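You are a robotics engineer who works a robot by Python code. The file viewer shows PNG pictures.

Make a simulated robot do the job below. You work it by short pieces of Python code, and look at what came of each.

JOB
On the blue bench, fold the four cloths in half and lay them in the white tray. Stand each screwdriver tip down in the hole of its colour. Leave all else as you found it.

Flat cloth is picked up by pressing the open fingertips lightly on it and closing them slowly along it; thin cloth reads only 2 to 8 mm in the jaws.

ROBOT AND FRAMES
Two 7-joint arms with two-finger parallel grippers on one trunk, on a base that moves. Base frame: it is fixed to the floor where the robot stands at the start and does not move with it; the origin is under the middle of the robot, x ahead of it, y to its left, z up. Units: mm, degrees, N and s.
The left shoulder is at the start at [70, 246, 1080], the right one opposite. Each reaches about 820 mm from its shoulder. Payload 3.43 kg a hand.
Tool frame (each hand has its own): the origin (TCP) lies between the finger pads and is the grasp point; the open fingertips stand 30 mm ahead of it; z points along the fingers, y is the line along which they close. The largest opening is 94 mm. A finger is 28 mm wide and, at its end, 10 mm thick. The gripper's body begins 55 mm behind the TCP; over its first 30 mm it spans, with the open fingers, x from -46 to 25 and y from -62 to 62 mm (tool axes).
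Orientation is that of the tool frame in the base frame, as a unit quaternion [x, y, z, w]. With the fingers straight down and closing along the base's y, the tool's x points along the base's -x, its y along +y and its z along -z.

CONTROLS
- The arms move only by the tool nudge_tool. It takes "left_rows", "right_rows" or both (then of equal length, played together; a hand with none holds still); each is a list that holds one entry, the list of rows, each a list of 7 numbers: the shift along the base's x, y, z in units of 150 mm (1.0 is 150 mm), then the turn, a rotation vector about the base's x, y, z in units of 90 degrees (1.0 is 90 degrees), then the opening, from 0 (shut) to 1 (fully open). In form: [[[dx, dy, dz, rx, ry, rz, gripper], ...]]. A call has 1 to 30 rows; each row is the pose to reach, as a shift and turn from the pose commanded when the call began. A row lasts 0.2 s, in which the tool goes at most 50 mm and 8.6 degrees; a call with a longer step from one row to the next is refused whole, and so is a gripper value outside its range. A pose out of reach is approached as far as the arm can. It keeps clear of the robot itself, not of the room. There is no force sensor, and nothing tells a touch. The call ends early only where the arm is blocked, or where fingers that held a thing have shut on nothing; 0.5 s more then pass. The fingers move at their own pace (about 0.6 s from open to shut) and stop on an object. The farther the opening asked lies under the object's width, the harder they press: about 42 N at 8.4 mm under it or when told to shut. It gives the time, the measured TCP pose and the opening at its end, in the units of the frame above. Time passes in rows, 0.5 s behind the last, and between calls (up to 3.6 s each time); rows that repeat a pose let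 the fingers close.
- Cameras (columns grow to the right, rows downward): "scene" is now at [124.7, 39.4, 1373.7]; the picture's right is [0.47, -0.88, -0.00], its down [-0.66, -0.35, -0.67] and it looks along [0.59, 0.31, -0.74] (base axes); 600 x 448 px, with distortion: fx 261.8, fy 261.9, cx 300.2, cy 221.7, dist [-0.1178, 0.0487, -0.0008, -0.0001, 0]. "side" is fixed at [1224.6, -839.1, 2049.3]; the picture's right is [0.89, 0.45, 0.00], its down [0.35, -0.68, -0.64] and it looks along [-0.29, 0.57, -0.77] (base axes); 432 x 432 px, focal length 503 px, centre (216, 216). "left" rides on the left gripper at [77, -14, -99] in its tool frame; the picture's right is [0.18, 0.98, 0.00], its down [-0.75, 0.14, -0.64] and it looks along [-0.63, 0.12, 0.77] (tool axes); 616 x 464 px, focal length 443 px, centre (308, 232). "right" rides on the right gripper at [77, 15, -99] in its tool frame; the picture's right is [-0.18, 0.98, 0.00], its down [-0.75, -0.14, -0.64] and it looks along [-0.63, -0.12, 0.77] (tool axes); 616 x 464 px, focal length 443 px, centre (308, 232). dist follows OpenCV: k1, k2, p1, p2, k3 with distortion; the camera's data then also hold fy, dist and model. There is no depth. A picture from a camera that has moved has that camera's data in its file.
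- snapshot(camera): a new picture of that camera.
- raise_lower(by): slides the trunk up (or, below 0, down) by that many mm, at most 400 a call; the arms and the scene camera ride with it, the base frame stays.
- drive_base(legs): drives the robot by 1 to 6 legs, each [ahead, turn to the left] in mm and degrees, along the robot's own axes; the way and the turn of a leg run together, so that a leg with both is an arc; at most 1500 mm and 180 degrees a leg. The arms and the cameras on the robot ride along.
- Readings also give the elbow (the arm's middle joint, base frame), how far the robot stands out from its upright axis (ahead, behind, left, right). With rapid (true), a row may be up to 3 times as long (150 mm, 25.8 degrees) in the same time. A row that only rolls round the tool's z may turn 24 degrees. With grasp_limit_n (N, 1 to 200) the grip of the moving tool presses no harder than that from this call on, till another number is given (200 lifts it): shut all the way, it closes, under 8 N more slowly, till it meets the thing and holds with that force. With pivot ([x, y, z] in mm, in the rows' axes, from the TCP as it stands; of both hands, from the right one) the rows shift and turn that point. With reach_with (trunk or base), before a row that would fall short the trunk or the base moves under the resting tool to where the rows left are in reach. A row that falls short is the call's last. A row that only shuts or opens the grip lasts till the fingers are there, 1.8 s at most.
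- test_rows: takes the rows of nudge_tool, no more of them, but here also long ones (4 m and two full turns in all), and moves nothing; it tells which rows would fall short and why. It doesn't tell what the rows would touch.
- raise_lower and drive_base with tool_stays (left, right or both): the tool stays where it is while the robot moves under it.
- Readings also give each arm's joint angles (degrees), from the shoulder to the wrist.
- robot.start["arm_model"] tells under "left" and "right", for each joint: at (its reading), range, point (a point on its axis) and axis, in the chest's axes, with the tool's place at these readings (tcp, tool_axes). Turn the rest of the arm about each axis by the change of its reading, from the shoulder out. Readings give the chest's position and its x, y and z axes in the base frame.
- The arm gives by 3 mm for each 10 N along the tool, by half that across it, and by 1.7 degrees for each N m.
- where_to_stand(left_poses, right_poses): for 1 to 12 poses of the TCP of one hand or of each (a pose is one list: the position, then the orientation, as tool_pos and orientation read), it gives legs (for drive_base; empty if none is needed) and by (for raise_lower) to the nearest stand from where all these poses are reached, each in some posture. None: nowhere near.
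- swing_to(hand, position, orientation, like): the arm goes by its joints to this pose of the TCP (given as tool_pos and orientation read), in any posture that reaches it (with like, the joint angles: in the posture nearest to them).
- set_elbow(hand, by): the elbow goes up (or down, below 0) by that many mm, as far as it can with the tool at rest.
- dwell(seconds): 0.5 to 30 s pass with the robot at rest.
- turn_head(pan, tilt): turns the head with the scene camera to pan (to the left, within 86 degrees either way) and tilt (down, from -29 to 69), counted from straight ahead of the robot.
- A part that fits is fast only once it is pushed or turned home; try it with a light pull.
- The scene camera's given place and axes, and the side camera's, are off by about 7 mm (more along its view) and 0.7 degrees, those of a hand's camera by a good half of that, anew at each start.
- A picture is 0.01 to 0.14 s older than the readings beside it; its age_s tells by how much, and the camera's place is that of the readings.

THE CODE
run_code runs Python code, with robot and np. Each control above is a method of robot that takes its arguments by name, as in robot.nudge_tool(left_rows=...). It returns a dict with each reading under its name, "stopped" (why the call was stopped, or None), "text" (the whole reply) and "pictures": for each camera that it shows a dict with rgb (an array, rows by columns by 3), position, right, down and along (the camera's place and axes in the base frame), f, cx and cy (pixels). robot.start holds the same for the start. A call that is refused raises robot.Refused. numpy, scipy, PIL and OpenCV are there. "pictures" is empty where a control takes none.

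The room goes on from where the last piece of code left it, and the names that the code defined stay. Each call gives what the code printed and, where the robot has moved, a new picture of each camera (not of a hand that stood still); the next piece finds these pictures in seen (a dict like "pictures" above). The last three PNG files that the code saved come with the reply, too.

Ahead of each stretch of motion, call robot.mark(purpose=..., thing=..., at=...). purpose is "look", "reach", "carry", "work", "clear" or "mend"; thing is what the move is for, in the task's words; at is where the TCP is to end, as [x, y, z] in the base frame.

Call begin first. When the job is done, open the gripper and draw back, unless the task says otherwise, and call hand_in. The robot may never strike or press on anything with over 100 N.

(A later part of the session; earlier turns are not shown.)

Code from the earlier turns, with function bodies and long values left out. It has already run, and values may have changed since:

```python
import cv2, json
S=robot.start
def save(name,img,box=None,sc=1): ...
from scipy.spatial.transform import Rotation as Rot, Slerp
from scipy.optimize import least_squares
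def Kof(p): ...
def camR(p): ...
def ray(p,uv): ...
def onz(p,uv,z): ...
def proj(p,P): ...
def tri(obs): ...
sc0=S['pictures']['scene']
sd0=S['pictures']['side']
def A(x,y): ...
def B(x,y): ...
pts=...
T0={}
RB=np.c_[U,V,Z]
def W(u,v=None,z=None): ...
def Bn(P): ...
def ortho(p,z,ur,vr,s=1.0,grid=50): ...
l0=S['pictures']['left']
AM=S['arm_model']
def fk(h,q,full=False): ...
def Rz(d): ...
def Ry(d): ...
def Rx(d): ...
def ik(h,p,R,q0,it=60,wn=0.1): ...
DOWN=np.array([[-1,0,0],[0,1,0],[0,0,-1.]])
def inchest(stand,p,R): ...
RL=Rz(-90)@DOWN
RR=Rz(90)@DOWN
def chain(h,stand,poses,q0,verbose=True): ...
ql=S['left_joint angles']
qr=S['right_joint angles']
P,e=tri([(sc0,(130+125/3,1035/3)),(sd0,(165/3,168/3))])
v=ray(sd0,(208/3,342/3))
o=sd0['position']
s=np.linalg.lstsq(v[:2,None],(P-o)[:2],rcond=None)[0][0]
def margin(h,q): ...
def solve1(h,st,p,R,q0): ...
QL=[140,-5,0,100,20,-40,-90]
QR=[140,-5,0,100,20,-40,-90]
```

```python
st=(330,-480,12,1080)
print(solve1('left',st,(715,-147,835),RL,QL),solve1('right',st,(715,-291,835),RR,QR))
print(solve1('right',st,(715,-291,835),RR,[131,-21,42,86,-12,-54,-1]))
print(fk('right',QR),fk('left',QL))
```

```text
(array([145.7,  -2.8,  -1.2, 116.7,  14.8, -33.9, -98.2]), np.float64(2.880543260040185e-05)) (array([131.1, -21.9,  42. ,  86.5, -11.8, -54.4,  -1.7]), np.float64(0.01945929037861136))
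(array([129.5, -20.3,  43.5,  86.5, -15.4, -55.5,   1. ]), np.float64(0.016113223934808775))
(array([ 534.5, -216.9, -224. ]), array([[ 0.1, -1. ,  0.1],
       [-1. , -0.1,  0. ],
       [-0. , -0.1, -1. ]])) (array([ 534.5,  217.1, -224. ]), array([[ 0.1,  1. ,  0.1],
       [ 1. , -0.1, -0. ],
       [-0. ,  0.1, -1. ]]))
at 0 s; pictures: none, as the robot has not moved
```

```python
def ik2(h,p,R,q0,wq=0.002):
    rg=np.array(AM[h]['range']);q0=np.clip(np.array(q0,float),rg[:,0]+1,rg[:,1]-1)
    def f(q):
        t,Rt=fk(h,q)
        m=np.minimum(q-rg[:,0],rg[:,1]-q)
        return np.r_[p-t,200*Rot.from_matrix(R@Rt.T).as_rotvec(),0.03*np.maximum(20-m,0),wq*(q-q0)]
    r=least_squares(f,q0,bounds=(rg[:,0],rg[:,1]),max_nfev=60,xtol=1e-5,ftol=1e-5)
    return r.x,float(np.linalg.norm(r.fun[:6]))
def solve1(h,st,p,R,q0):
    pc,Rc=inchest(st,p,R);return ik2(h,pc,Rc,q0)
import time;t=time.time()
QL=[120,-10,45,90,-20,-55,-10];QR=list(QL)
for (su,sv) in [(320,-520)]:
  for name,vc,uc,zc,tl in [('red',-219,715,835,0),('grn',-451,715,835,0),('pur',-683,715,835,0),('org',-917,715,835,0),('tray',-272,1000,940,20)]:
    h0=np.degrees(np.arctan2(vc-sv,uc-su))
    for hd in h0+np.array([-20,-10,0,10,20]):
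        st=(su,sv,hd,1080)
        a,e1=solve1('left',st,(uc,vc+72,zc),Ry(-tl)@RL,QL);b,e2=solve1('right',st,(uc,vc-72,zc),Ry(-tl)@RR,QR)
        print(name,round(hd),a,round(e1,1),b,round(e2,1))
print(time.time()-t)
```

```text
red 17 [133.1  32.3  24.7 106.6 -42.1 -57.3 -51.5] 0.0 [106.   -4.5  63.9  80.9 -45.8 -79.   26.8] 0.0
red 27 [124.2  20.3  34.9  95.2 -36.8 -61.1 -55.1] 0.0 [124.6  -3.3  43.6  93.  -30.1 -58.   16.7] 0.0
red 37 [116.2   8.8  44.   82.2 -34.1 -67.7 -57.5] 0.0 [133.9   0.8  32.2 104.4 -24.5 -47.4  12.4] 0.0
red 47 [107.8  -3.2  52.8  67.  -34.  -76.7 -59.5] 0.0 [140.4   7.5  23.1 115.1 -26.1 -40.7  13. ] 0.0
red 57 [ 88.5 -14.3  80.3  47.4 -54.5 -98.7 -55.6] 0.0 [147.   15.7  13.2 125.1 -32.6 -36.2  17. ] 0.0
grn -10 [149.3  23.3  15.1 133.9 -48.  -38.3 -15. ] 0.0 [120.7  -3.3  54.7  99.4 -41.7 -62.4  -1.2] 0.0
grn 0 [139.7  18.9  28.4 124.4 -45.3 -45.1 -15.8] 0.0 [132.7  -1.   42.6 109.5 -34.2 -48.9  -6.2] 0.0
grn 10 [134.1   9.   36.5 114.4 -38.6 -48.1 -22.1] 0.0 [138.7   5.6  34.7 119.4 -36.1 -42.4  -3.6] 0.0
grn 20 [128.5   0.4  43.8 104.  -35.1 -53.5 -26.2] 0.0 [143.3  15.4  27.3 129.1 -44.5 -40.1   4.5] 0.0
grn 30 [116.4  -3.3  56.4  93.2 -42.1 -67.2 -22. ] 0.0 [150.7  23.1  16.1 138.3 -51.9 -37.1  10.4] 0.0
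pur -42 [150.9  18.3  14.9 135.9 -44.6 -33.7  15.3] 0.0 [106.8  -3.6  62.8  81.4 -45.2 -78.  -34.3] 0.0
pur -32 [144.9   9.4  24.7 126.5 -35.  -36.2   7.4] 0.0 [122.    0.7  46.1  93.6 -35.  -60.9 -40. ] 0.0
pur -22 [138.    4.4  34.4 116.7 -33.7 -43.1   6.7] 0.0 [127.9  10.7  39.  105.  -38.2 -55.1 -36.3] 0.0
pur -12 [132.6  -3.1  41.7 106.6 -30.8 -49.    3.3] 0.0 [135.4  19.6  29.4 115.7 -41.8 -49.6 -33.2] 0.0
pur -2 [118.   -3.5  56.3  96.1 -42.4 -65.5  11.9] 0.0 [142.5  32.9  20.2 125.6 -51.  -50.1 -25.3] 0.0
org -65 [141.3  16.7  13.5 113.  -26.7 -42.4  18.4] 0.0 [ 83.7 -23.   90.1  26.7 -66.6 -95.5 -76.3] 31.8
org -55 [134.5   6.8  22.4 102.1 -20.1 -47.1  14.9] 0.0 [  85.9  -15.6   83.5   25.3  -55.3 -101.4  -72.8] 0.0
org -45 [128.4  -2.7  29.8  90.1 -16.3 -53.6  13. ] 0.0 [105.7   2.1  47.   56.5 -28.2 -79.  -72.9] 0.0
org -35 [114.1  -3.5  48.6  76.6 -31.8 -69.7  24.1] 0.0 [114.5  16.7  39.1  74.4 -30.9 -70.5 -70.1] 0.0
org -25 [ 95.  -10.1  72.5  60.8 -49.3 -91.4  30.9] 0.0 [124.2  29.3  28.5  88.2 -34.1 -63.9 -68.4] 0.0
tray 0 [124.3  30.6  32.7  67.8 -36.2 -61.3 -56. ] 0.0 [ 93.1 -23.   89.9  25.8 -80.2 -82.  -16.2] 51.4
tray 10 [112.8  14.   41.7  48.2 -29.5 -67.8 -60.8] 0.0 [ 92.1 -23.  103.3  11.1 -88.8 -91.8 -18. ] 15.5
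tray 20 [ 97.   -9.5  53.4  11.  -28.  -81.1 -68.7] 8.6 [110.3  -3.5  46.1  42.1 -36.7 -79.8  -9.8] 0.0
tray 30 [ 94.  -18.3  77.9  11.  -55.7 -74.8 -69.9] 42.0 [125.3   6.1  26.   64.7 -27.9 -65.5 -10.6] 0.0
tray 40 [ 91.7 -23.   90.4  18.2 -72.6 -67.8 -69.5] 76.5 [134.   21.3  21.6  80.3 -38.3 -62.9  -3.5] 0.0
3.803739309310913
at 0 s; pictures: none, as the robot has not moved
```

```python
def sim_legs(x,y,h,legs,n=20):
    path=[]
    for d,a in legs:
        for i in range(n):
            hm=h+a/n/2;x+=d/n*np.cos(np.radians(hm));y+=d/n*np.sin(np.radians(hm));h+=a/n;path.append((x,y,h))
    return np.array(path)
h0=-0.1-40.3
r=least_squares(lambda p:sim_legs(0,0,h0,[(p[0],p[1]),(220,p[2])])[-1]-[345,-500,20],[450,-40,100])
legs=[[float(r.x[0]),float(r.x[1])],[220.,float(r.x[2])]];print(legs)
pa=sim_legs(0,0,h0,legs)
for nm,off in [('L',(390,458)),('R',(513,-411))]:
    print(nm,max(x+off[0]*np.cos(np.radians(h))-off[1]*np.sin(np.radians(h)) for x,y,h in pa))
LAST={}
def show(r,keys=('clock','stopped')):
    global LAST
    LAST=r
    s='t %.1f stopped %s | base %s'%(r['clock'],r['stopped'],r.get('robot x, y, heading'))
    if 'chest position' in r: s+=' chest %s'%(r['chest position'],)
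    print(s)
    for h in('left','right'):
        if h+'_tool_pos' in r:
            Rm=RB.T@Rot.from_quat(r[h+'_orientation']).as_matrix()
            print('  ',h,'uvz',Bn(r[h+'_tool_pos']),'zax',np.round(Rm[:,2],3).tolist(),'xax',np.round(Rm[:,0],3).tolist(),'w',r[h+'_gripper_width'],'q',r[h+'_joint angles'])
robot.mark(purpose='reach',thing='red cloth',at=W(715,-219,900).tolist())
r=robot.drive_base(legs=legs);show(r);print(r['text'])
r=robot.turn_head(pan=0,tilt=52);show(r)
print(Bn([*r['robot x, y, heading'][:2],0]),r['robot x, y, heading'][2]-40.3)
```

```text
[[449.9045846979788, -47.96890747121805], [220.0, 108.36890747122563]]
L 823.4732997758703
R 967.6325933700539
t 7.4 stopped None | base [587.6, -165.1, 59.0] chest [589.7, -162.5, 1080.3]
   left uvz [ 566.8   53.2 1036.4] zax [0.0, 0.0, -1.0] xax [-0.947, -0.32, 0.0] w 94.0 q [156.1, -13.7, -49.0, 109.5, 51.5, -78.9, -34.6]
   right uvz [ 962.5 -730.3  981.2] zax [0.0, 0.0, -1.0] xax [-0.947, -0.322, 0.0] w 94.0 q [148.6, 2.2, -24.8, 90.7, 32.2, -70.7, -9.4]
clock: 7.4
left_tool_pos: [397.9, 407.2, 1036.4]
left_orientation: [-0.492, 0.87, 0.0, 0.0]
left_gripper_width: 94.0
left_joint angles: [156.1, -13.7, -49.0, 109.5, 51.5, -78.9, -34.6]
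left_elbow: [523.0, 115.0, 1334.0]
right_tool_pos: [1206.4, 65.6, 981.2]
right_orientation: [-0.493, 0.87, 0.0, 0.0]
right_gripper_width: 94.0
right_joint angles: [148.6, 2.2, -24.8, 90.7, 32.2, -70.7, -9.4]
right_elbow: [946.0, -93.0, 1313.0]
trunk travel left (down, up): [-660.0, 180.0]
robot x, y, heading: [587.6, -165.1, 59.0]
stands out: [560.0, 270.0, 520.0, 470.0]
chest position: [589.7, -162.5, 1080.3]
chest axes: [[0.515, 0.8572, -0.0001], [-0.8572, 0.515, 0.0003], [0.0003, 0.0, 1.0]]
head pan, tilt: [27.9, 48.0]
cut short: leg 2
t 8.7 stopped None | base [587.5, -165.2, 58.9] chest [589.4, -162.4, 1080.3]
   left uvz [ 567.3   53.2 1036.3] zax [0.0, 0.0, -1.0] xax [-0.948, -0.319, 0.0] w 94.0 q [156.1, -13.7, -49.0, 109.6, 51.5, -78.9, -34.6]
   right uvz [ 962.3 -730.6  981.4] zax [0.0, 0.0, -1.0] xax [-0.947, -0.32, 0.0] w 94.0 q [148.6, 2.2, -24.8, 90.7, 32.2, -70.7, -9.4]
[ 341.2 -506.     0. ] 18.6
at 9 s; pictures: scene, right, left, side
```

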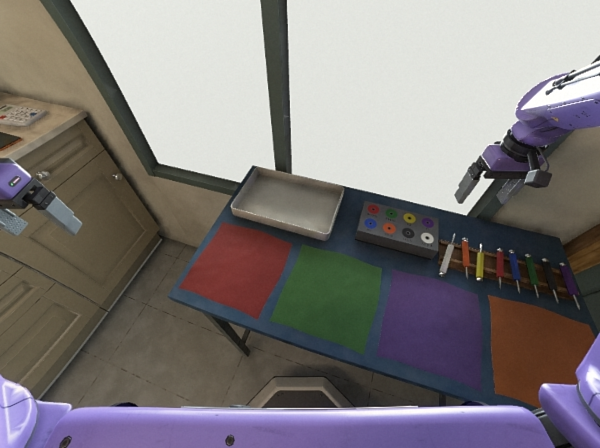

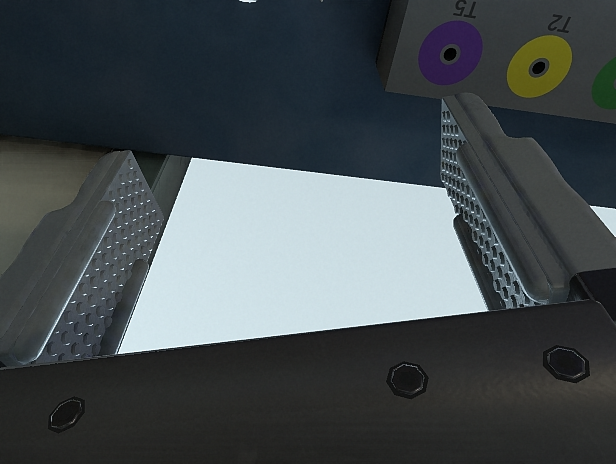

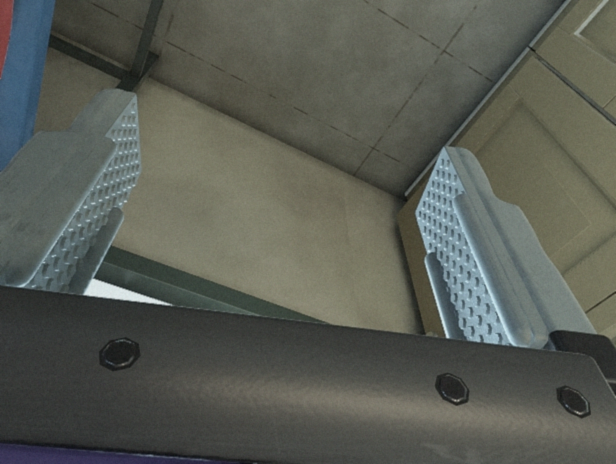

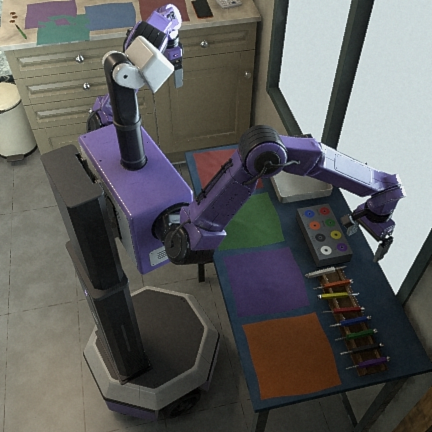

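```python
sc1=seen['scene'];r1=seen['right'];l1=seen['left']
print({k:v for k,v in sc1.items() if k!='rgb'})
save('a.png',ortho(sc1,805,(540,1130),(-1100,-40),1.4))
save('b.png',sc1['rgb'],(340,180,600,330),6)
save('c.png',r1['rgb'],(360,0,616,130),5)
```

```text
{'position': array([ 656.4,  -50.9, 1367.9]), 'right': array([ 0.9, -0.5,  0. ]), 'down': array([-0.4, -0.7, -0.6]), 'along': array([ 0.3,  0.5, -0.8]), 'f': 261.8, 'cx': 300.2, 'cy': 221.7, 'fy': 261.9, 'dist': array([-0.1,  0. , -0. , -0. ,  0. ]), 'model': 'radial', 'age_s': 0.043}
at 9 s; pictures: a.png, b.png, c.png
```

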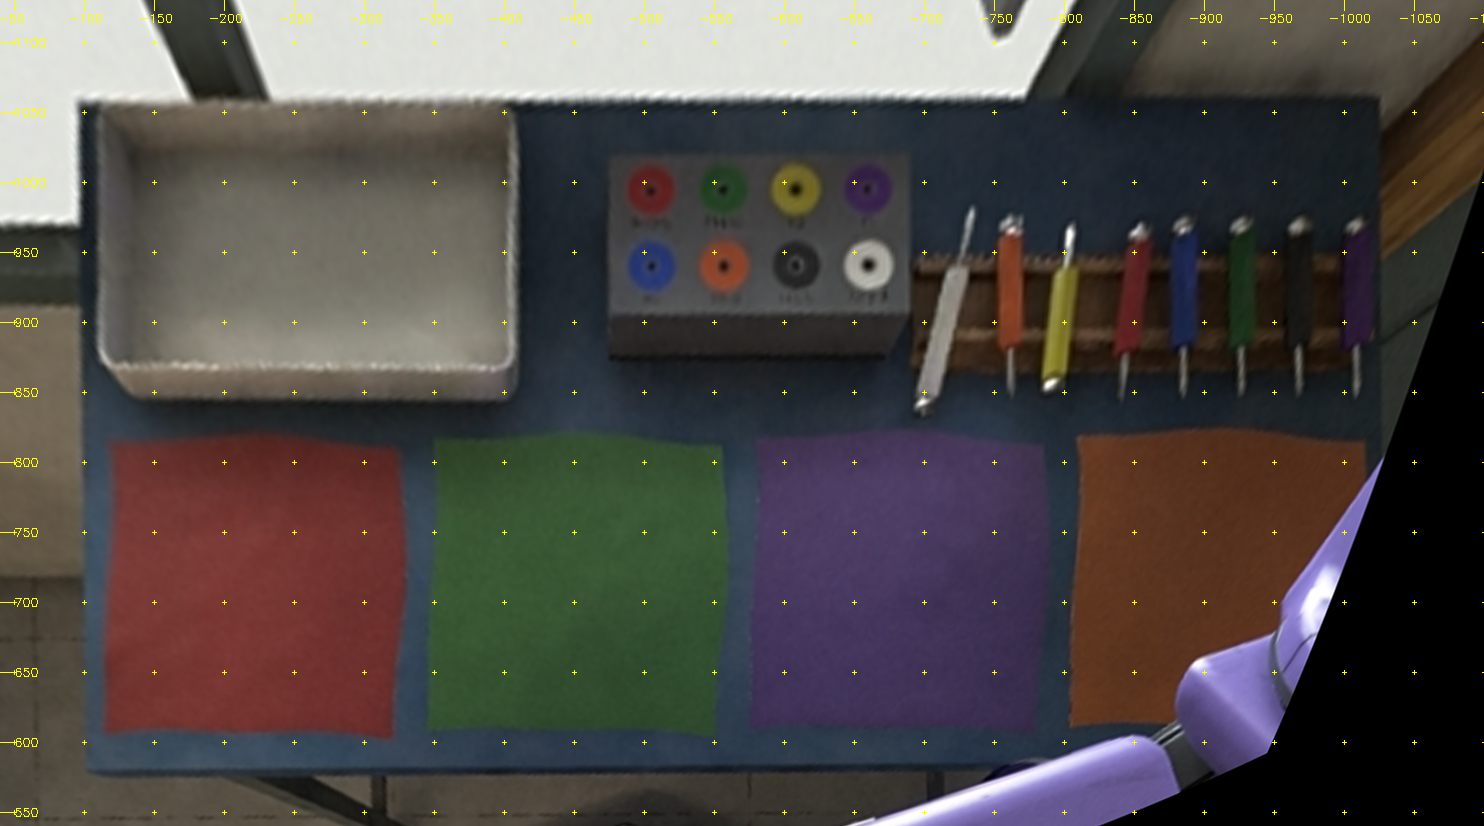

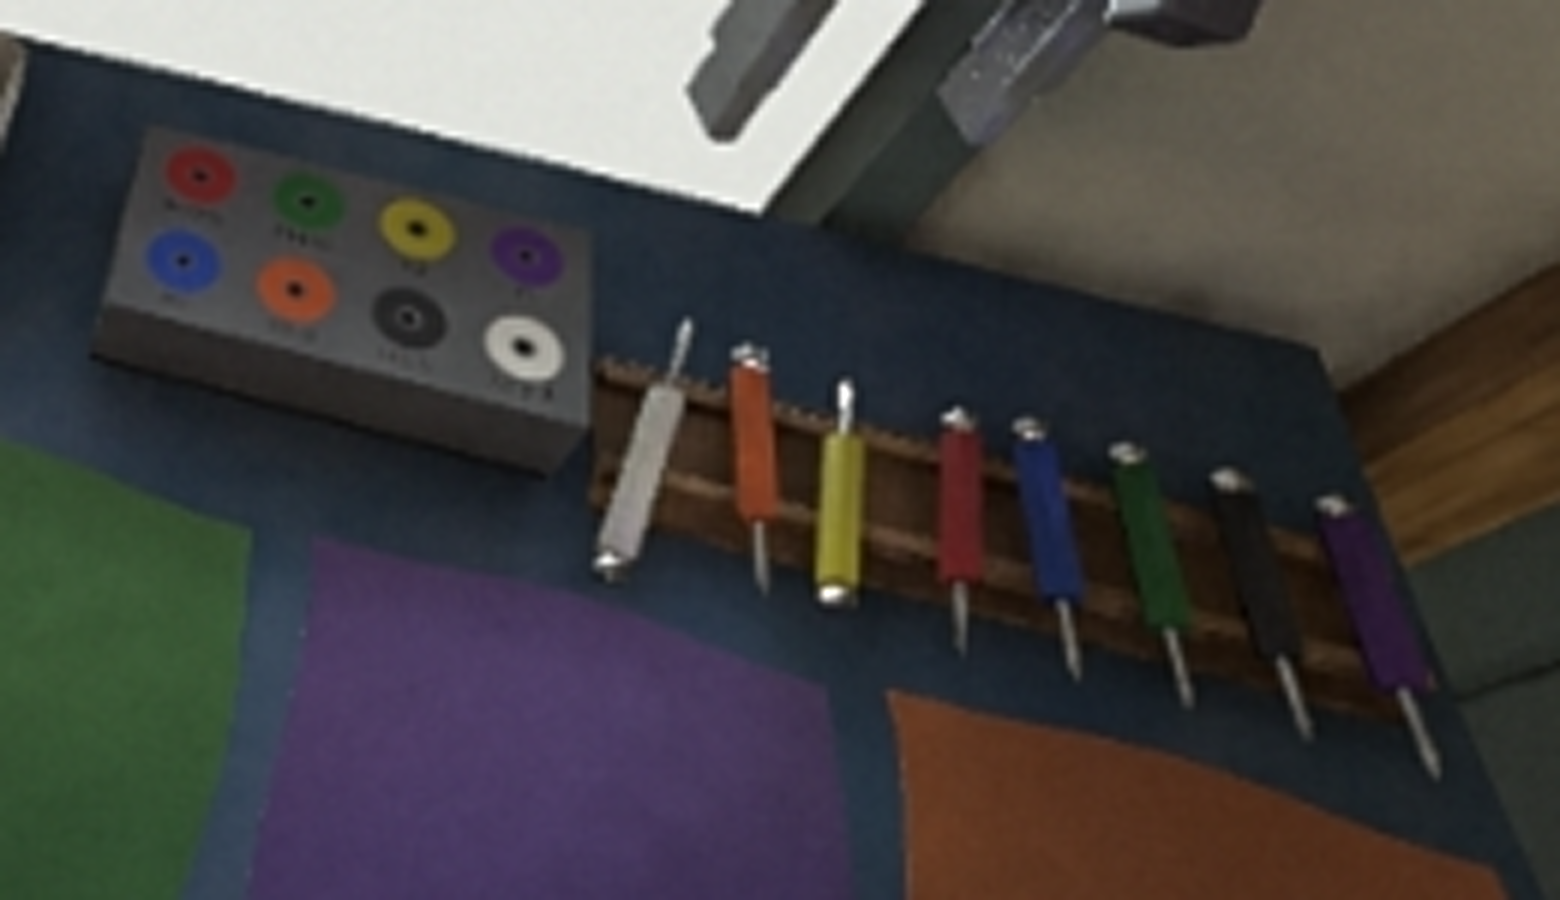

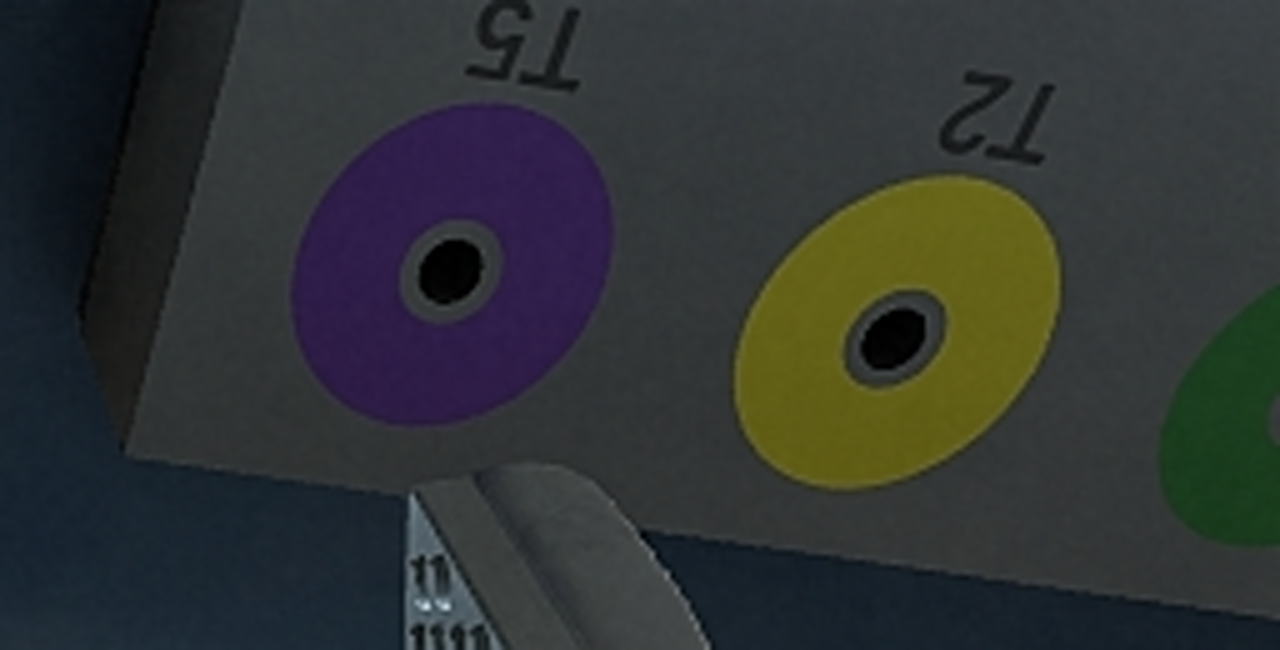

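```python
from scipy.interpolate import PchipInterpolator
CMD={};GR={'left':94.,'right':94.}
def meas(h,r=None):
    r=r or LAST
    return Bn(r[h+'_tool_pos']),RB.T@Rot.from_quat(r[h+'_orientation']).as_matrix()
def sync(hs=('left','right')):
    for h in hs: CMD[h]=meas(h)
sync()
def mkrows(h,poses):
    p0,R0=CMD[h];rows=[]
    for p,R,g in poses:
        d=W(np.array(p)-p0)/150;rv=W(Rot.from_matrix(R@R0.T).as_rotvec(degrees=True))/90
        rows.append([*map(float,d),*map(float,rv),float(np.clip(g/94,0,1))])
    return [rows]
def curve(h,keys,N=400):
    # keys: (p,R,g); equal parameter steps per key; smooth monotone interpolation
    ks=[(CMD[h][0],CMD[h][1],GR[h])]+list(keys)
    return ks
def plan(keys,vmax=42,wmax=8.0,ease=True,nmin=1):
    hs=list(keys);K={h:curve(h,keys[h]) for h in hs};n=len(K[hs[0]])
    seg=np.zeros(n-1)
    for h in hs:
        for i in range(n-1):
            a,b=K[h][i],K[h][i+1]
            seg[i]=max(seg[i],np.linalg.norm(np.array(b[0])-a[0])/vmax,np.degrees(Rot.from_matrix(b[1]@a[1].T).magnitude())/wmax,1e-3)
    t=np.r_[0,np.cumsum(seg)];ts=np.linspace(0,t[-1],600);D={}
    for h in hs:
        P=PchipInterpolator(t,np.array([k[0] for k in K[h]],float))(ts)
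        Rr=Slerp(t,Rot.from_matrix([k[1] for k in K[h]]))(ts)
        G=np.interp(ts,t,[k[2] for k in K[h]]);D[h]=(P,Rr,G)
    ds=np.zeros(len(ts)-1)+1e-9
    for h in hs:
        P,Rr,G=D[h]
        ds=np.maximum(ds,np.maximum(np.linalg.norm(np.diff(P,axis=0),axis=1)/vmax,np.degrees((Rr[1:]*Rr[:-1].inv()).magnitude())/wmax))
    s=np.r_[0,np.cumsum(ds)]
    m=max(nmin,int(np.ceil(s[-1]+(1.2 if ease and s[-1]>1.0 else 0))))
    w=np.ones(m)
    if ease and m>=3: w[0]=0.5;w[-1]=0.35
    sk=np.cumsum(w)/w.sum()*s[-1];tk=np.interp(sk,s,ts);tk[-1]=t[-1];out={}
    for h in hs:
        P=PchipInterpolator(t,np.array([k[0] for k in K[h]],float))(tk)
        Rr=Slerp(t,Rot.from_matrix([k[1] for k in K[h]]))(np.clip(tk,0,t[-1])).as_matrix()
        G=np.interp(tk,t,[k[2] for k in K[h]])
        out[h]=[(P[i],Rr[i],G[i]) for i in range(m)]
    return out
def test(pl):
    r=robot.test_rows(**{h+'_rows':mkrows(h,pl[h]) for h in pl});print(len(list(pl.values())[0]),'rows:',r['text']);return r
def run(pl,quiet=False,**kw):
    n=len(list(pl.values())[0]);r=None
    for i in range(0,n,30):
        part={h:pl[h][i:i+30] for h in pl}
        r=robot.nudge_tool(**{h+'_rows':mkrows(h,part[h]) for h in part},**kw)
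        for h in part: CMD[h]=(np.array(part[h][-1][0],float),part[h][-1][1]);GR[h]=part[h][-1][2]
        global LAST;LAST=r
        if r['stopped'] or 'short' in r['text']:
            print('!!',r['text']);break
    if not quiet:
        show(r)
        for h in pl:
            p,R=meas(h);print('   dev',h,np.round(p-CMD[h][0],1),np.round(Rot.from_matrix(R@CMD[h][1].T).as_rotvec(degrees=True),1))
    return r
pl=plan({'left':[((690,-120,960),Rz(20)@RL,55),((712,-152,895),RL,44)],'right':[((740,-340,950),Rz(-12)@RR,55),((709,-292,895),RR,44)]})
test(pl)
```

```text
16 rows: every row is in reach
at 9 s; pictures: scene, side
```

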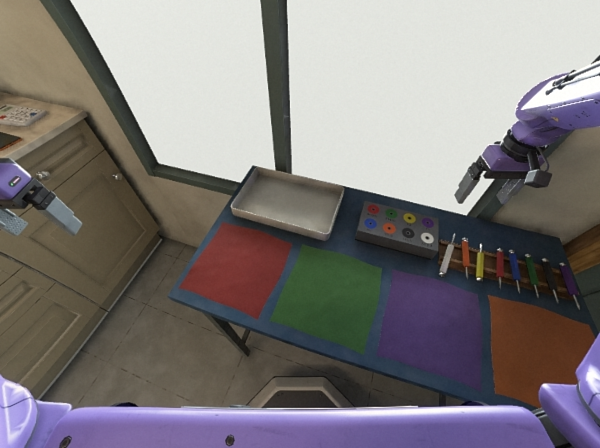

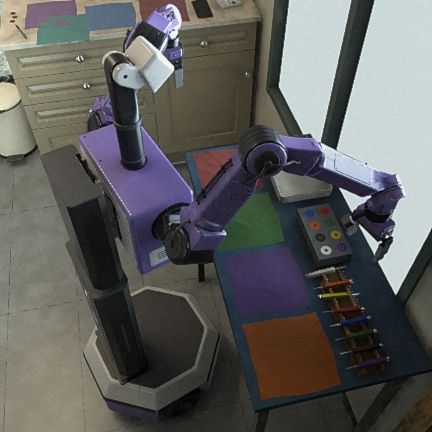

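```python
robot.mark(purpose='reach',thing='red cloth',at=W(711,-222,835).tolist())
r=run(pl)
```

```text
t 12.7 stopped None | base [587.5, -165.2, 58.9] chest [589.4, -162.3, 1080.2]
   left uvz [ 712.  -151.8  895.1] zax [-0.003, 0.003, -1.0] xax [0.002, 1.0, 0.003] w 43.0 q [153.4, -11.6, -1.2, 113.7, 29.0, -47.4, -104.9]
   right uvz [ 708.9 -291.5  894.7] zax [0.003, -0.003, -1.0] xax [0.0, -1.0, 0.003] w 43.0 q [138.2, -14.6, 46.2, 91.9, -10.6, -60.5, 6.7]
   dev left [-0.   0.2  0.1] [ 0.2  0.2 -0.1]
   dev right [-0.1  0.5 -0.3] [-0.2 -0.2  0. ]
at 13 s; pictures: scene, right, left, side
```

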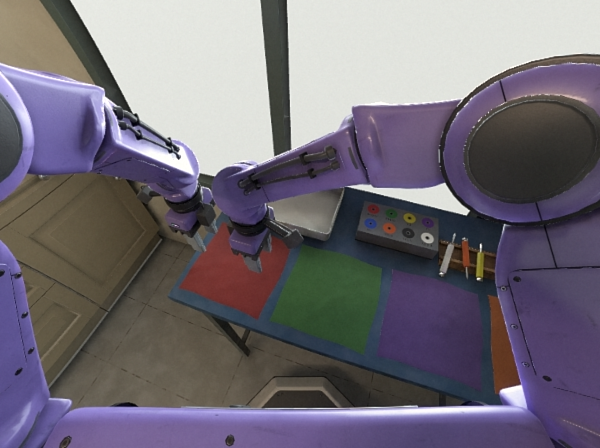

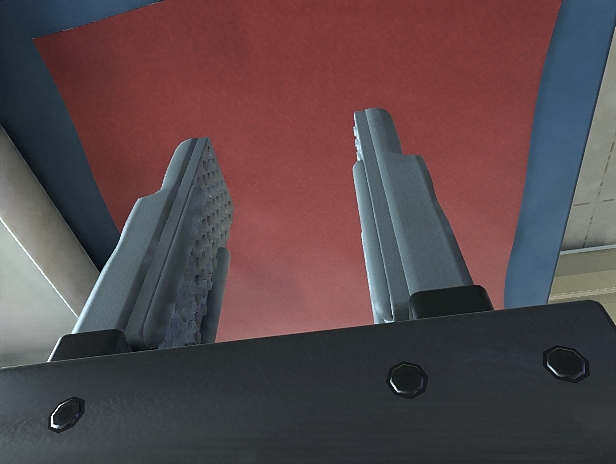

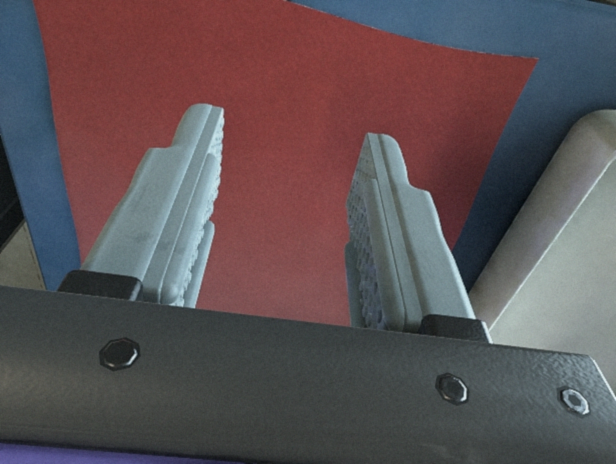

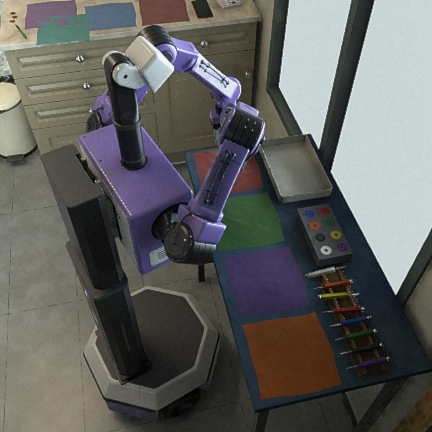

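```python
HIST=[]
def rec(tag,pics=None):
    pics=pics or seen
    HIST.append(dict(tag=tag,pics=dict(pics),r={k:v for k,v in LAST.items() if k!='pictures'}));return len(HIST)-1
rec('hover red')
r2=seen['right'];l2=seen['left']
for z in (795,800,805,810):
    print(z,'L corner FL',Bn(onz(l2,(539,58),z)),'R corner FR',Bn(onz(r2,(33,39),z)))
    print('   L near edge',Bn(onz(l2,[(35,0),(60,150),(80,260)],z))[:,:2].tolist())
    print('   R near edge',Bn(onz(r2,[(563,0),(530,150),(504,300)],z))[:,:2].tolist())
a=ortho(l2,803,(560,880),(-380,-60),2.5);b=ortho(r2,803,(560,880),(-380,-60),2.5)
save('a.png',np.hstack([a,b]))
def tool_pt(h,pic,P,r=None):
    r=r or LAST
    return proj(pic,np.array(r[h+'_tool_pos'])+np.atleast_2d(P)@Rot.from_quat(r[h+'_orientation']).as_matrix().T)
ims=[]
for h,pic in(('left',l2),('right',r2)):
    w=LAST[h+'_gripper_width']/2
    uv=tool_pt(h,pic,[(x,y,30) for x in(-14,14) for y in(-w-10,-w,w,w+10)])
    im=cv2.resize(pic['rgb'][60:280,140:460],None,fx=4,fy=4,interpolation=cv2.INTER_CUBIC)
    for p in uv: cv2.circle(im,(int((p[0]-140+.5)*4),int((p[1]-60+.5)*4)),3,(0,255,0),-1)
    ims.append(im)
save('b.png',ims[0]);save('c.png',ims[1])
```

```text
795 L corner FL [ 809.5 -121.9  795. ] R corner FR [ 821.6 -334.   795. ]
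   L near edge [[595.3801360403617, -138.6345288249083], [593.7542975054906, -209.37937164776613], [592.9616137802805, -287.9895377848829]]
   R near edge [[600.4927903861798, -308.53476202798885], [604.5459730766646, -239.31451409797316], [606.6240761275632, -124.35462690589596]]
800 L corner FL [ 806.7 -120.7  800. ] R corner FR [ 818.4 -334.9  800. ]
   L near edge [[597.9413822591979, -137.0471109396431], [596.3563119925032, -206.0180108632316], [595.5835049905932, -282.6570093439513]]
   R near edge [[602.83634706227, -310.07034165609707], [606.7876909916874, -242.5892959353782], [608.8135803980911, -130.51784811998633]]
805 L corner FL [ 803.9 -119.5  805. ] R corner FR [ 815.2 -335.8  805. ]
   L near edge [[600.5026284780342, -135.45969305437785], [598.9583264795158, -202.65665007869714], [598.2053962009059, -277.3244809030197]]
   R near edge [[605.1799037383602, -311.6059212842052], [609.0294089067102, -245.86407777278322], [611.0030846686188, -136.6810693340767]]
810 L corner FL [ 801.1 -118.4  810. ] R corner FR [ 812.  -336.7  810. ]
   L near edge [[603.0638746968706, -133.87227516911264], [601.5603409665285, -199.29528929416273], [600.8272874112187, -271.99195246208814]]
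   R near edge [[607.5234604144506, -313.1415009123134], [611.271126821733, -249.13885961018826], [613.1925889391467, -142.8442905481672]]
at 13 s; pictures: a.png, b.png, c.png
```

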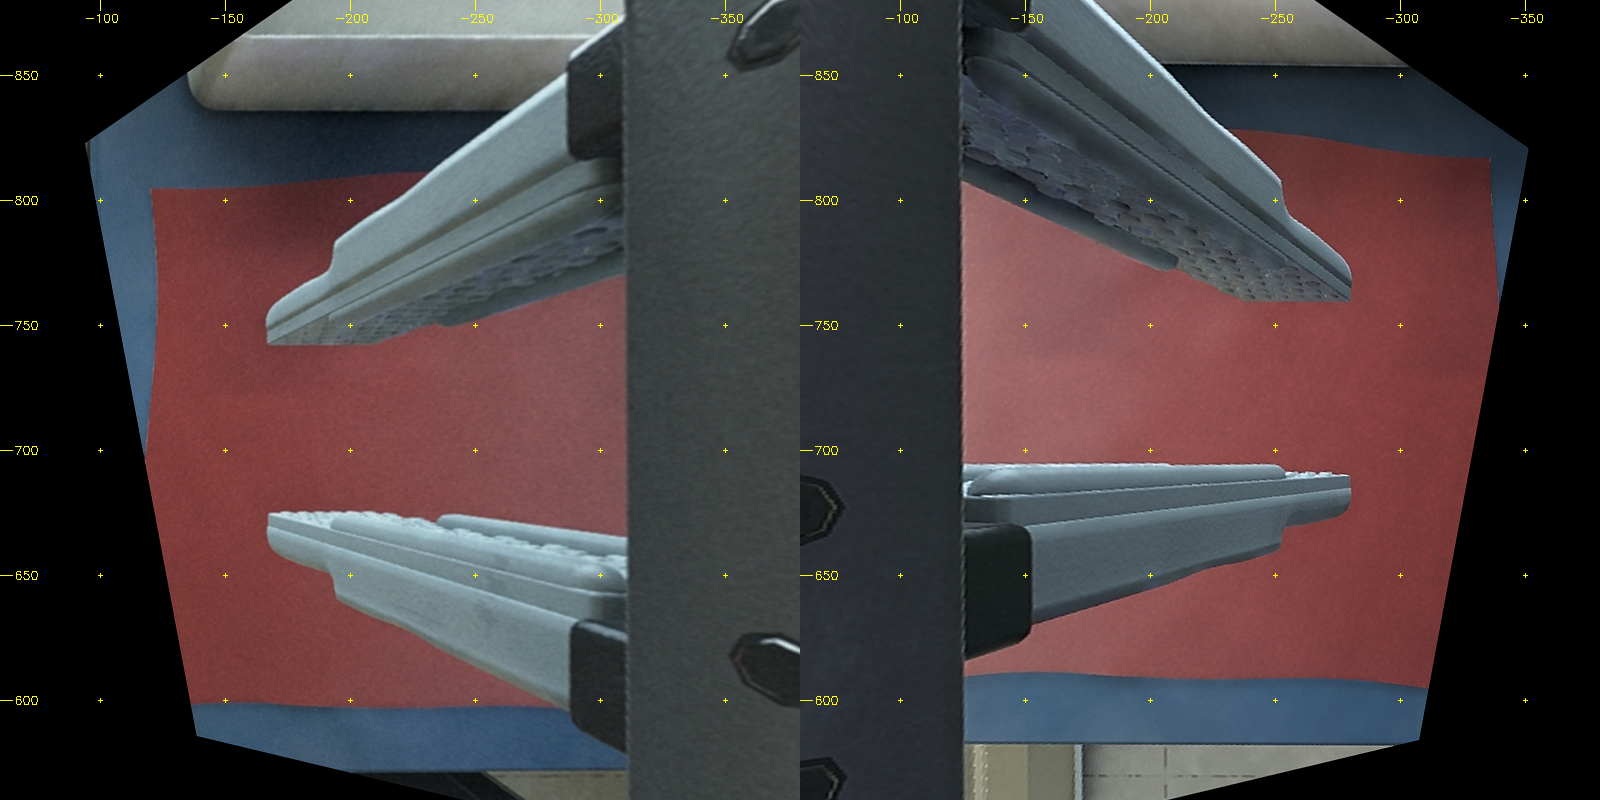

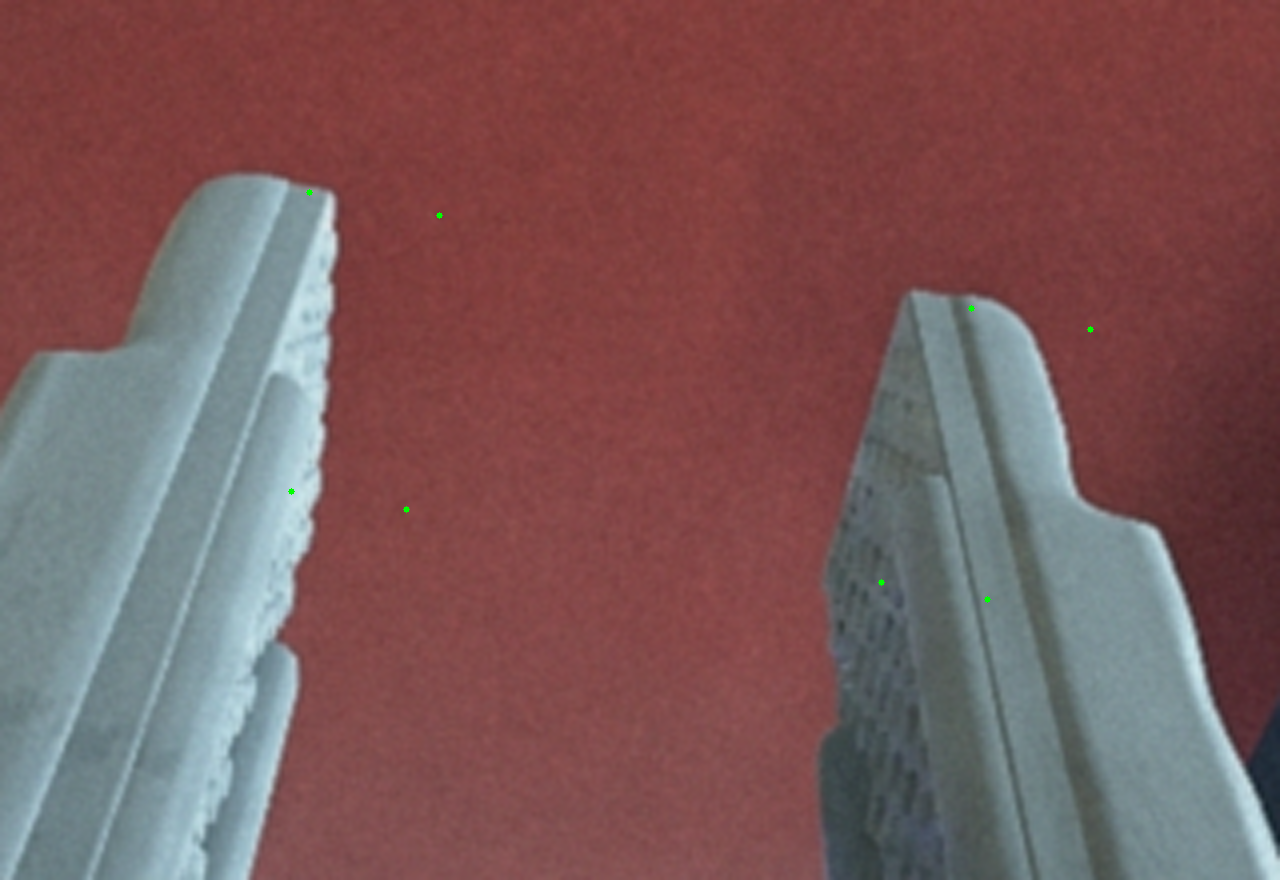

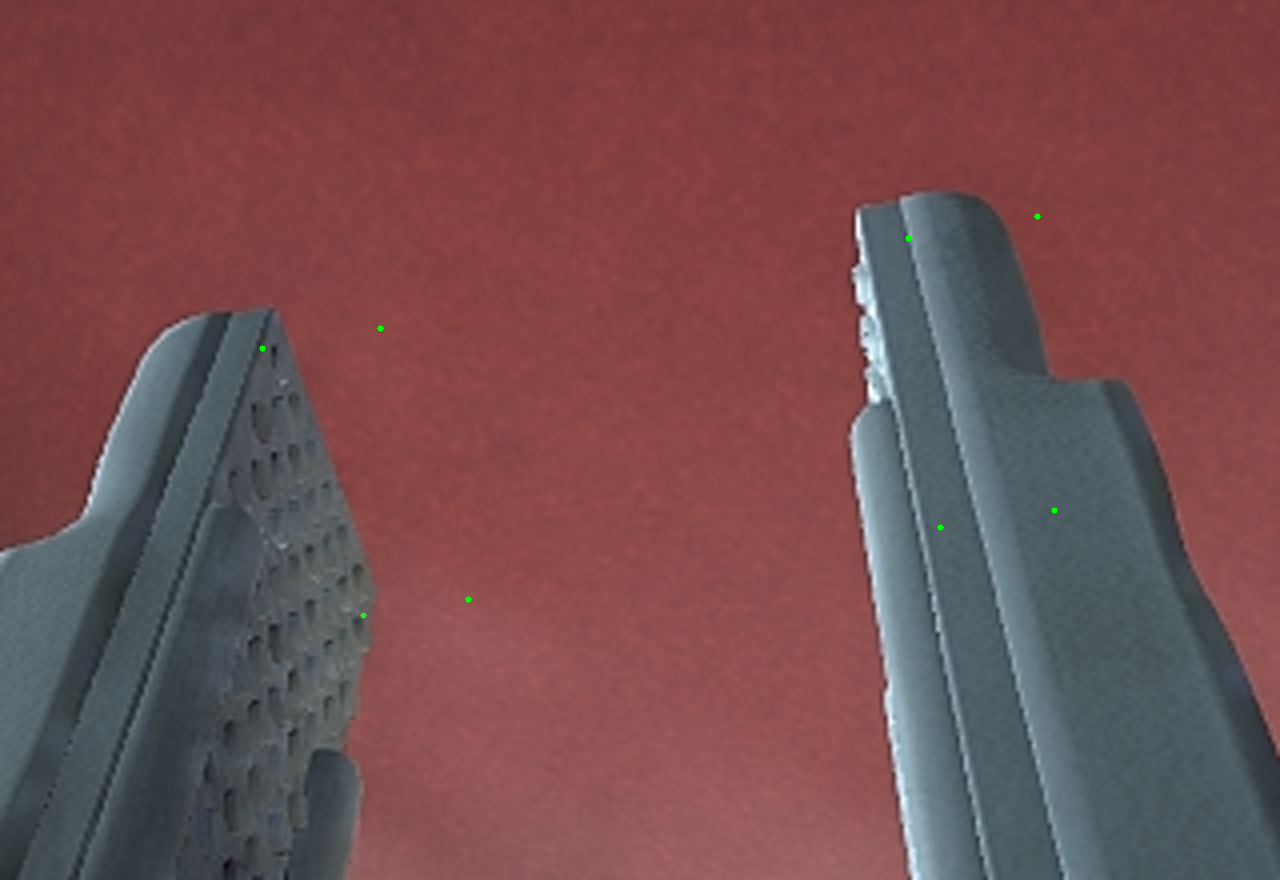

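```python
def crops(items,half=25,sc=8,cols=4,gain=1.0):
    out=[]
    for pic,c in items:
        im=cv2.copyMakeBorder(pic['rgb'],60,60,60,60,cv2.BORDER_CONSTANT)
        x,y=int(round(c[0])),int(round(c[1]))
        im=im[y+60-half:y+60+half+1,x+60-half:x+60+half+1]
        im=np.clip(im.astype(float)*gain,0,255).astype(np.uint8)
        im=cv2.resize(im,None,fx=sc,fy=sc,interpolation=cv2.INTER_CUBIC)
        for k in range(-half,half+1):
            q=int((k+half+.5)*sc)
            if (x+k)%10==0: cv2.line(im,(q,0),(q,8),(255,255,0),1);cv2.putText(im,str(x+k),(q-12,20),0,0.4,(255,255,0),1)
            if (y+k)%10==0: cv2.line(im,(0,q),(8,q),(255,255,0),1);cv2.putText(im,str(y+k),(9,q+4),0,0.4,(255,255,0),1)
            for j in range(-half,half+1):
                if (x+k)%5==0 and (y+j)%5==0: cv2.circle(im,(q,int((j+half+.5)*sc)),1,(255,255,0) if ((x+k)%10==0 and (y+j)%10==0) else (0,200,255),-1)
        out.append(im)
    while len(out)%cols: out.append(out[0]*0)
    return np.vstack([np.hstack(out[i:i+cols]) for i in range(0,len(out),cols)])
r0=S['pictures']['right']
save('a.png',crops([(l1,(137,94)),(l1,(445,147)),(l1,(143,170)),(l1,(416,212)),(r1,(131,151)),(r1,(442,96)),(r0,(164,217)),(r1,(442,178))],half=20,sc=9,gain=1.3))
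```

```text
at 13 s; pictures: a.png
```

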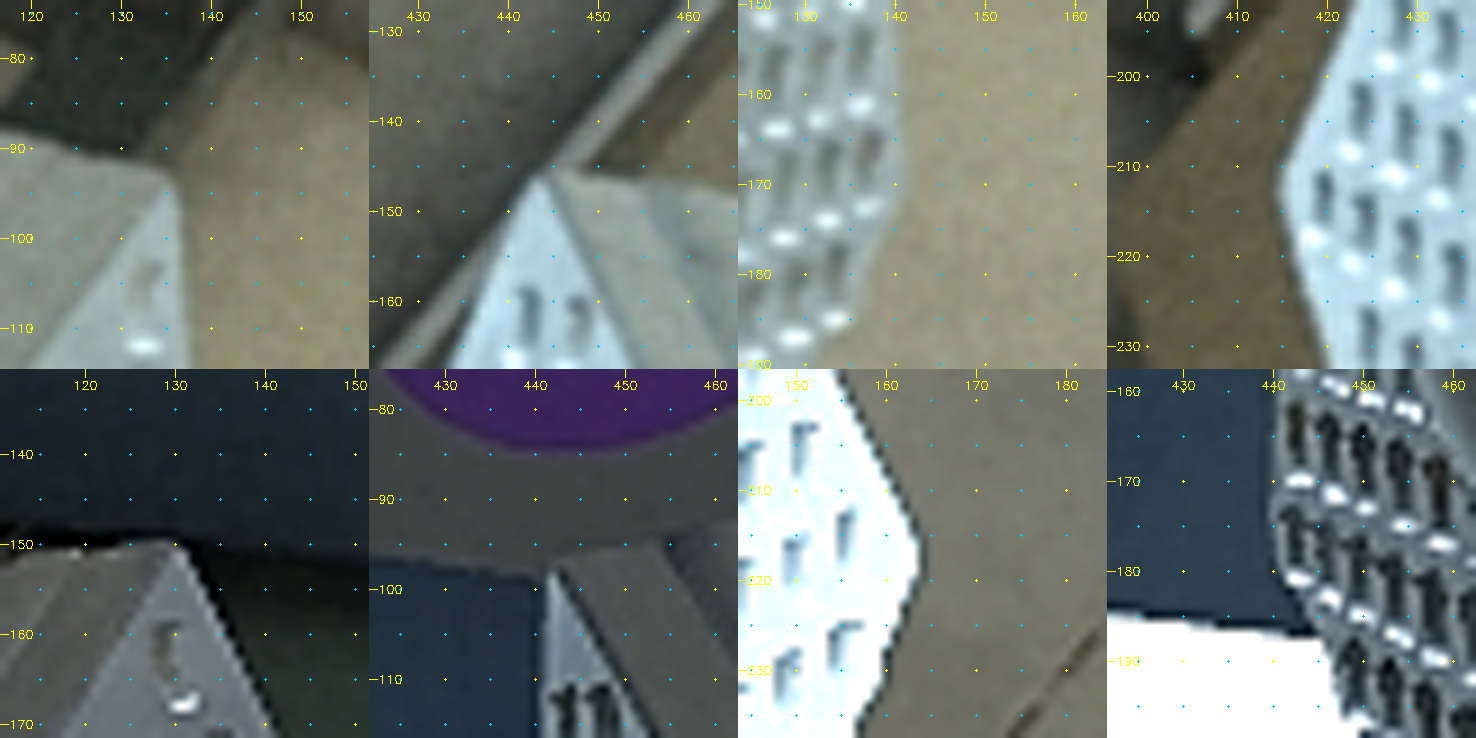

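```python
def corr(p,d):
    Rc=camR(p);q=dict(p)
    q['position']=np.array(p['position'])+d[:3]@Rc
    Rn=(Rc.T@Rot.from_rotvec(np.radians(d[3:6])).as_matrix()).T
    q['right'],q['down'],q['along']=Rn;return q
def toolcam(h,pic,r):
    Rt=Rot.from_quat(r[h+'_orientation']).as_matrix();q={k:v for k,v in pic.items() if k!='rgb'}
    q['position']=Rt.T@(pic['position']-np.array(r[h+'_tool_pos']))
    q['right'],q['down'],q['along']=camR(pic)@Rt;return q
TC={h:toolcam(h,seen[h],LAST) for h in('left','right')}
for h in TC: print(h,TC[h]['position'],np.round(camR(TC[h]),4).tolist())
FING={'left':[((1,-1,94),(136.3,92.5)),((1,1,94),(443.3,145.3)),((-1,-1,94),(141.7,171)),((-1,1,94),(413.8,212)),((1,-1,43),(223,107.5)),((1,1,43),(367.5,132)),((-1,1,43),(346,205.3))],
'right':[((1,-1,94),(130.3,149.3)),((1,1,94),(441.3,98)),((-1,-1,94),(164.3,217)),((-1,1,94),(439.7,179)),((1,-1,43),(208.2,136.5)),((1,1,43),(353.6,111.3)),((-1,-1,43),(233.4,207.5))]}
def O1(x,y): return proj(sc1,W(1130-y/1.4,-40-x/1.4,805))
def C1(x,y): return (340+(x+.5)/6-.5,180+(y+.5)/6-.5)
OBS=[]  # name, cam, picture, uv, sigma, stand
for k,(a,b) in pts.items():
    if k.startswith(('cap','tip','tray')): continue
    OBS+= [(k,'scene',sc0,a,0.5,0),(k,'side',sd0,b,0.5,0)]
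for k,xy in {'bench NL':(87,773),'bench FL':(79,101),'red NL':(104,732),'red NR':(392,738),'red FL':(110,442),'red FR':(401,450),'grn NL':(427,731),'grn NR':(716,736),'grn FL':(434,438),'grn FR':(722,447),'pur NL':(749,727),'pur NR':(1035,733),'pur FL':(757,437),'pur FR':(1044,446),'org NL':(1069,725),'org FL':(1077,435),'org FR':(1365,443)}.items():
    OBS.append((k,'scene',sc1,O1(*xy),0.5,1))
for k,xy in {'h red':(200,175),'h grn':(307,201),'h yel':(417,228),'h pur':(526,256),'h blue':(184,261),'h org':(296,289),'h blk':(409,317),'h wht':(524,347)}.items():
    OBS.append((k,'scene',sc1,C1(*xy),0.3,1))
OBS+=[('h pur','right',r1,(360+451/5-.5,272/5-.5),0.7,1),('h yel','right',r1,(360+894/5-.5,339/5-.5),0.7,1),('red FL','left',l2,(539,58),1,1),('red FR','right',r2,(33,39),1,1)]
CAMS=['scene','side','left','right']
def BA(OBS,verbose=True):
    names=sorted({o[0] for o in OBS});ns=max(o[5] for o in OBS)
    def unpack(x):
        D={c:x[6*i:6*i+6] for i,c in enumerate(CAMS)};fg=x[24:27];zz=x[27:29]
        so=np.r_[np.zeros(3),x[29:29+3*ns]].reshape(-1,3);P=x[29+3*ns:].reshape(-1,3)
        return D,fg,zz,so,dict(zip(names,P))
    piv=W(341,-506,0)
    def f(x):
        D,fg,zz,so,P=unpack(x);res=[]
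        for c in CAMS:
            s=(4,4,4,.3,.3,.3) if c in('left','right') else (5,5,7,.5,.5,.5)
            res+=list(D[c]/s)
        res+=list(fg/[1.5,0.7,0.4]);res+=list((so[1:]/[4,4,.3]).ravel())
        for h in FING:
            q=corr(TC[h],D[h]);X=[(sx*(14+fg[1]),sy*(w/2+fg[0]),30+fg[2]) for (sx,sy,w),uv in FING[h]]
            res+=list(((proj(q,X)-[uv for _,uv in FING[h]])/0.7).ravel())
        cache={}
        for k,c,p,uv,sg,st in OBS:
            if id(p) not in cache: cache[id(p)]=corr(p,D[c])
            X=Rz(so[st][2])@(P[k]-piv)+piv+[so[st][0],so[st][1],0]
            res+=list((proj(cache[id(p)],X)-uv)/sg)
        for k in names:
            if k[:2]=='h ': res.append((P[k][2]-zz[1])/0.1)
            elif k[:3] in('red','grn','pur','org'): res.append((P[k][2]-zz[0])/0.3)
            elif k[:5]=='bench': res.append((P[k][2]-zz[0]+1)/1)
        return np.array(res)
    P0=[T0[k] if k in T0 else tri([(o[2],o[3]) for o in OBS if o[0]==k])[0] for k in names]
    x0=np.r_[np.zeros(27),805,848,np.zeros(3*ns),np.ravel(P0)]
    r=least_squares(f,x0,loss='soft_l1',max_nfev=30)
    D,fg,zz,so,P=unpack(r.x);sd=np.sqrt(np.diag(np.linalg.inv(r.jac.T@r.jac)))
    if verbose:
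        for c in CAMS: print(c,np.round(D[c],2).tolist())
        print('finger',np.round(fg,2).tolist(),'z',zz,'+-',sd[27:29],'stand',np.round(so,2).tolist(),'rms',np.sqrt(np.mean(r.fun**2)))
    P1={k:Bn(Rz(so[1][2])@(X-piv)+piv+[so[1][0],so[1][1],0]) for k,X in P.items()}
    return D,P1,zz
DC,P1,zz=BA(OBS)
for k,v in P1.items(): print(k,v)
```

```text
left [ 76.8 -14.9 -99. ] [[0.1865, 0.9825, -0.0005], [-0.7516, 0.1423, -0.644], [-0.6327, 0.1205, 0.765]]
right [ 78.4  14.8 -99.1] [[-0.1832, 0.9831, 0.0001], [-0.7531, -0.1403, -0.6427], [-0.6318, -0.1177, 0.7661]]
scene [3.22, 0.84, -5.12, -0.26, -0.06, 0.04]
side [1.62, 0.79, -0.82, -0.24, -0.21, -0.95]
left [6.23, 0.39, 2.6, -0.1, 0.07, 0.15]
right [1.91, -2.62, 5.88, -1.11, 1.55, 0.16]
finger [1.35, 0.12, 0.6] z [801.7 846.3] +- [2.7 2.8] stand [[0.0, 0.0, 0.0], [-3.28, -2.59, -0.07]] rms 0.7352172707613271
bench FL [1056.3  -98.   800.6]
bench NL [ 574.3 -101.6  800.4]
bench NR [  581.8 -1041.    800.7]
grn FL [ 813.7 -353.9  801.7]
grn FR [ 808.1 -561.   801.7]
grn NL [ 604.5 -348.   801.7]
grn NR [ 600.8 -556.2  801.7]
h blk [ 902.5 -602.6  846.3]
h blue [ 901.5 -506.9  846.3]
h grn [ 952.3 -553.9  846.3]
h org [ 902.  -554.8  846.3]
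h pur [ 952.4 -651.4  846.2]
h red [ 951.8 -505.9  846.3]
h wht [ 902.8 -650.9  846.3]
h yel [ 952.  -602.8  846.3]
org FL [ 817.3 -817.1  801.7]
org FR [  812.2 -1024.9   801.7]
org NL [ 608.4 -812.   801.7]
org NR [  603.3 -1019.7   801.7]
pur FL [ 814.9 -586.4  801.7]
pur FR [ 808.9 -792.7  801.8]
pur NL [ 607.3 -580.9  801.7]
pur NR [ 602.6 -787.   801.8]
red FL [ 812.  -121.1  801.7]
red FR [ 806.8 -328.5  801.7]
red NL [ 603.4 -115.8  801.7]
red NR [ 599.3 -322.6  801.7]
at 13 s; pictures: none, as the robot has not moved
```

```python
def fingfit(h,gap=1.6):
    def f(d):
        q=corr(TC[h],d);X=[(sx*14,sy*(w/2+gap),30) for (sx,sy,w),uv in FING[h]]
        return np.r_[d/[4,4,4,.3,.3,.3],((proj(q,X)-[uv for _,uv in FING[h]])/0.7).ravel()]
    r=least_squares(f,np.zeros(6));print(h,np.round(r.x,2).tolist(),np.round(r.fun[6:]*.7,1).tolist());return r.x
dl=fingfit('left');dr=fingfit('right')
print(Bn(onz(corr(r1,dr),[(360+451/5-.5,272/5-.5),(360+894/5-.5,339/5-.5)],846)))
print(Bn(onz(corr(r2,dr),(33,39),802)),Bn(onz(corr(l2,dl),(539,58),802)))
for z in(798,802,806):
    print(z,'bench edge L',Bn(onz(corr(l2,dl),[(0,140),(45,285)],z)).tolist(),'R',Bn(onz(corr(r2,dr),[(612,60),(548,298)],z)).tolist())
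for p,r,h in((r0,S,'right'),(l0,S,'left')):
    print(toolcam(h,p,r)['position'])
for i in range(3):
    s=robot.snapshot(camera='right');print(s['right_tool_pos'],s['right_orientation'],s['pictures']['right']['position'],s['robot x, y, heading'])
```

```text
left [6.08, 1.54, 1.66, 0.16, 0.15, 0.12] [0.3, 0.1, -0.2, 0.6, -0.3, 0.1, 0.4, 0.9, -0.8, 0.0, 0.2, 0.8, 0.5, -2.8]
right [6.07, 0.63, 5.64, 0.08, 0.08, -0.44] [0.6, -0.1, -0.3, 0.1, 0.0, 0.3, 0.2, -1.5, -0.8, 0.1, 1.0, 1.1, -0.6, -0.1]
[[ 950.6 -654.8  846. ]
 [ 950.2 -607.3  846. ]]
[ 810.  -330.4  802. ] [ 812.4 -120.6  802. ]
798 bench edge L [[574.7730543723554, -206.71448407232444, 798.0], [577.125314565632, -310.8273356331984, 798.0]] R [[574.3932233687937, -278.890109339036, 798.0], [576.4663058108518, -127.04033174406679, 798.0]]
802 bench edge L [[577.4073312978817, -204.05648381357258, 802.0], [579.7116097379682, -306.04562594732954, 802.0]] R [[576.7710540129916, -280.6734538954828, 802.0], [578.8009590658542, -131.98634692734365, 802.0]]
806 bench edge L [[580.0416082234077, -201.39848355482079, 806.0], [582.2979049103045, -301.26391626146074, 806.0]] R [[579.1488846571897, -282.4567984519296, 806.0], [581.1356123208566, -136.9323621106205, 806.0]]
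[ 76.7  13.6 -99.3]
[ 77.1 -15.2 -99.1]
Traceback (most recent call last):
  File "code16", line 15, in <module>
    s=robot.snapshot(camera='right');print(s['right_tool_pos'],s['right_orientation'],s['pictures']['right']['position'],s['robot x, y, heading'])
                                           ~^^^^^^^^^^^^^^^^^^
KeyError: 'right_tool_pos'
at 13 s; pictures: none, as the robot has not moved
```

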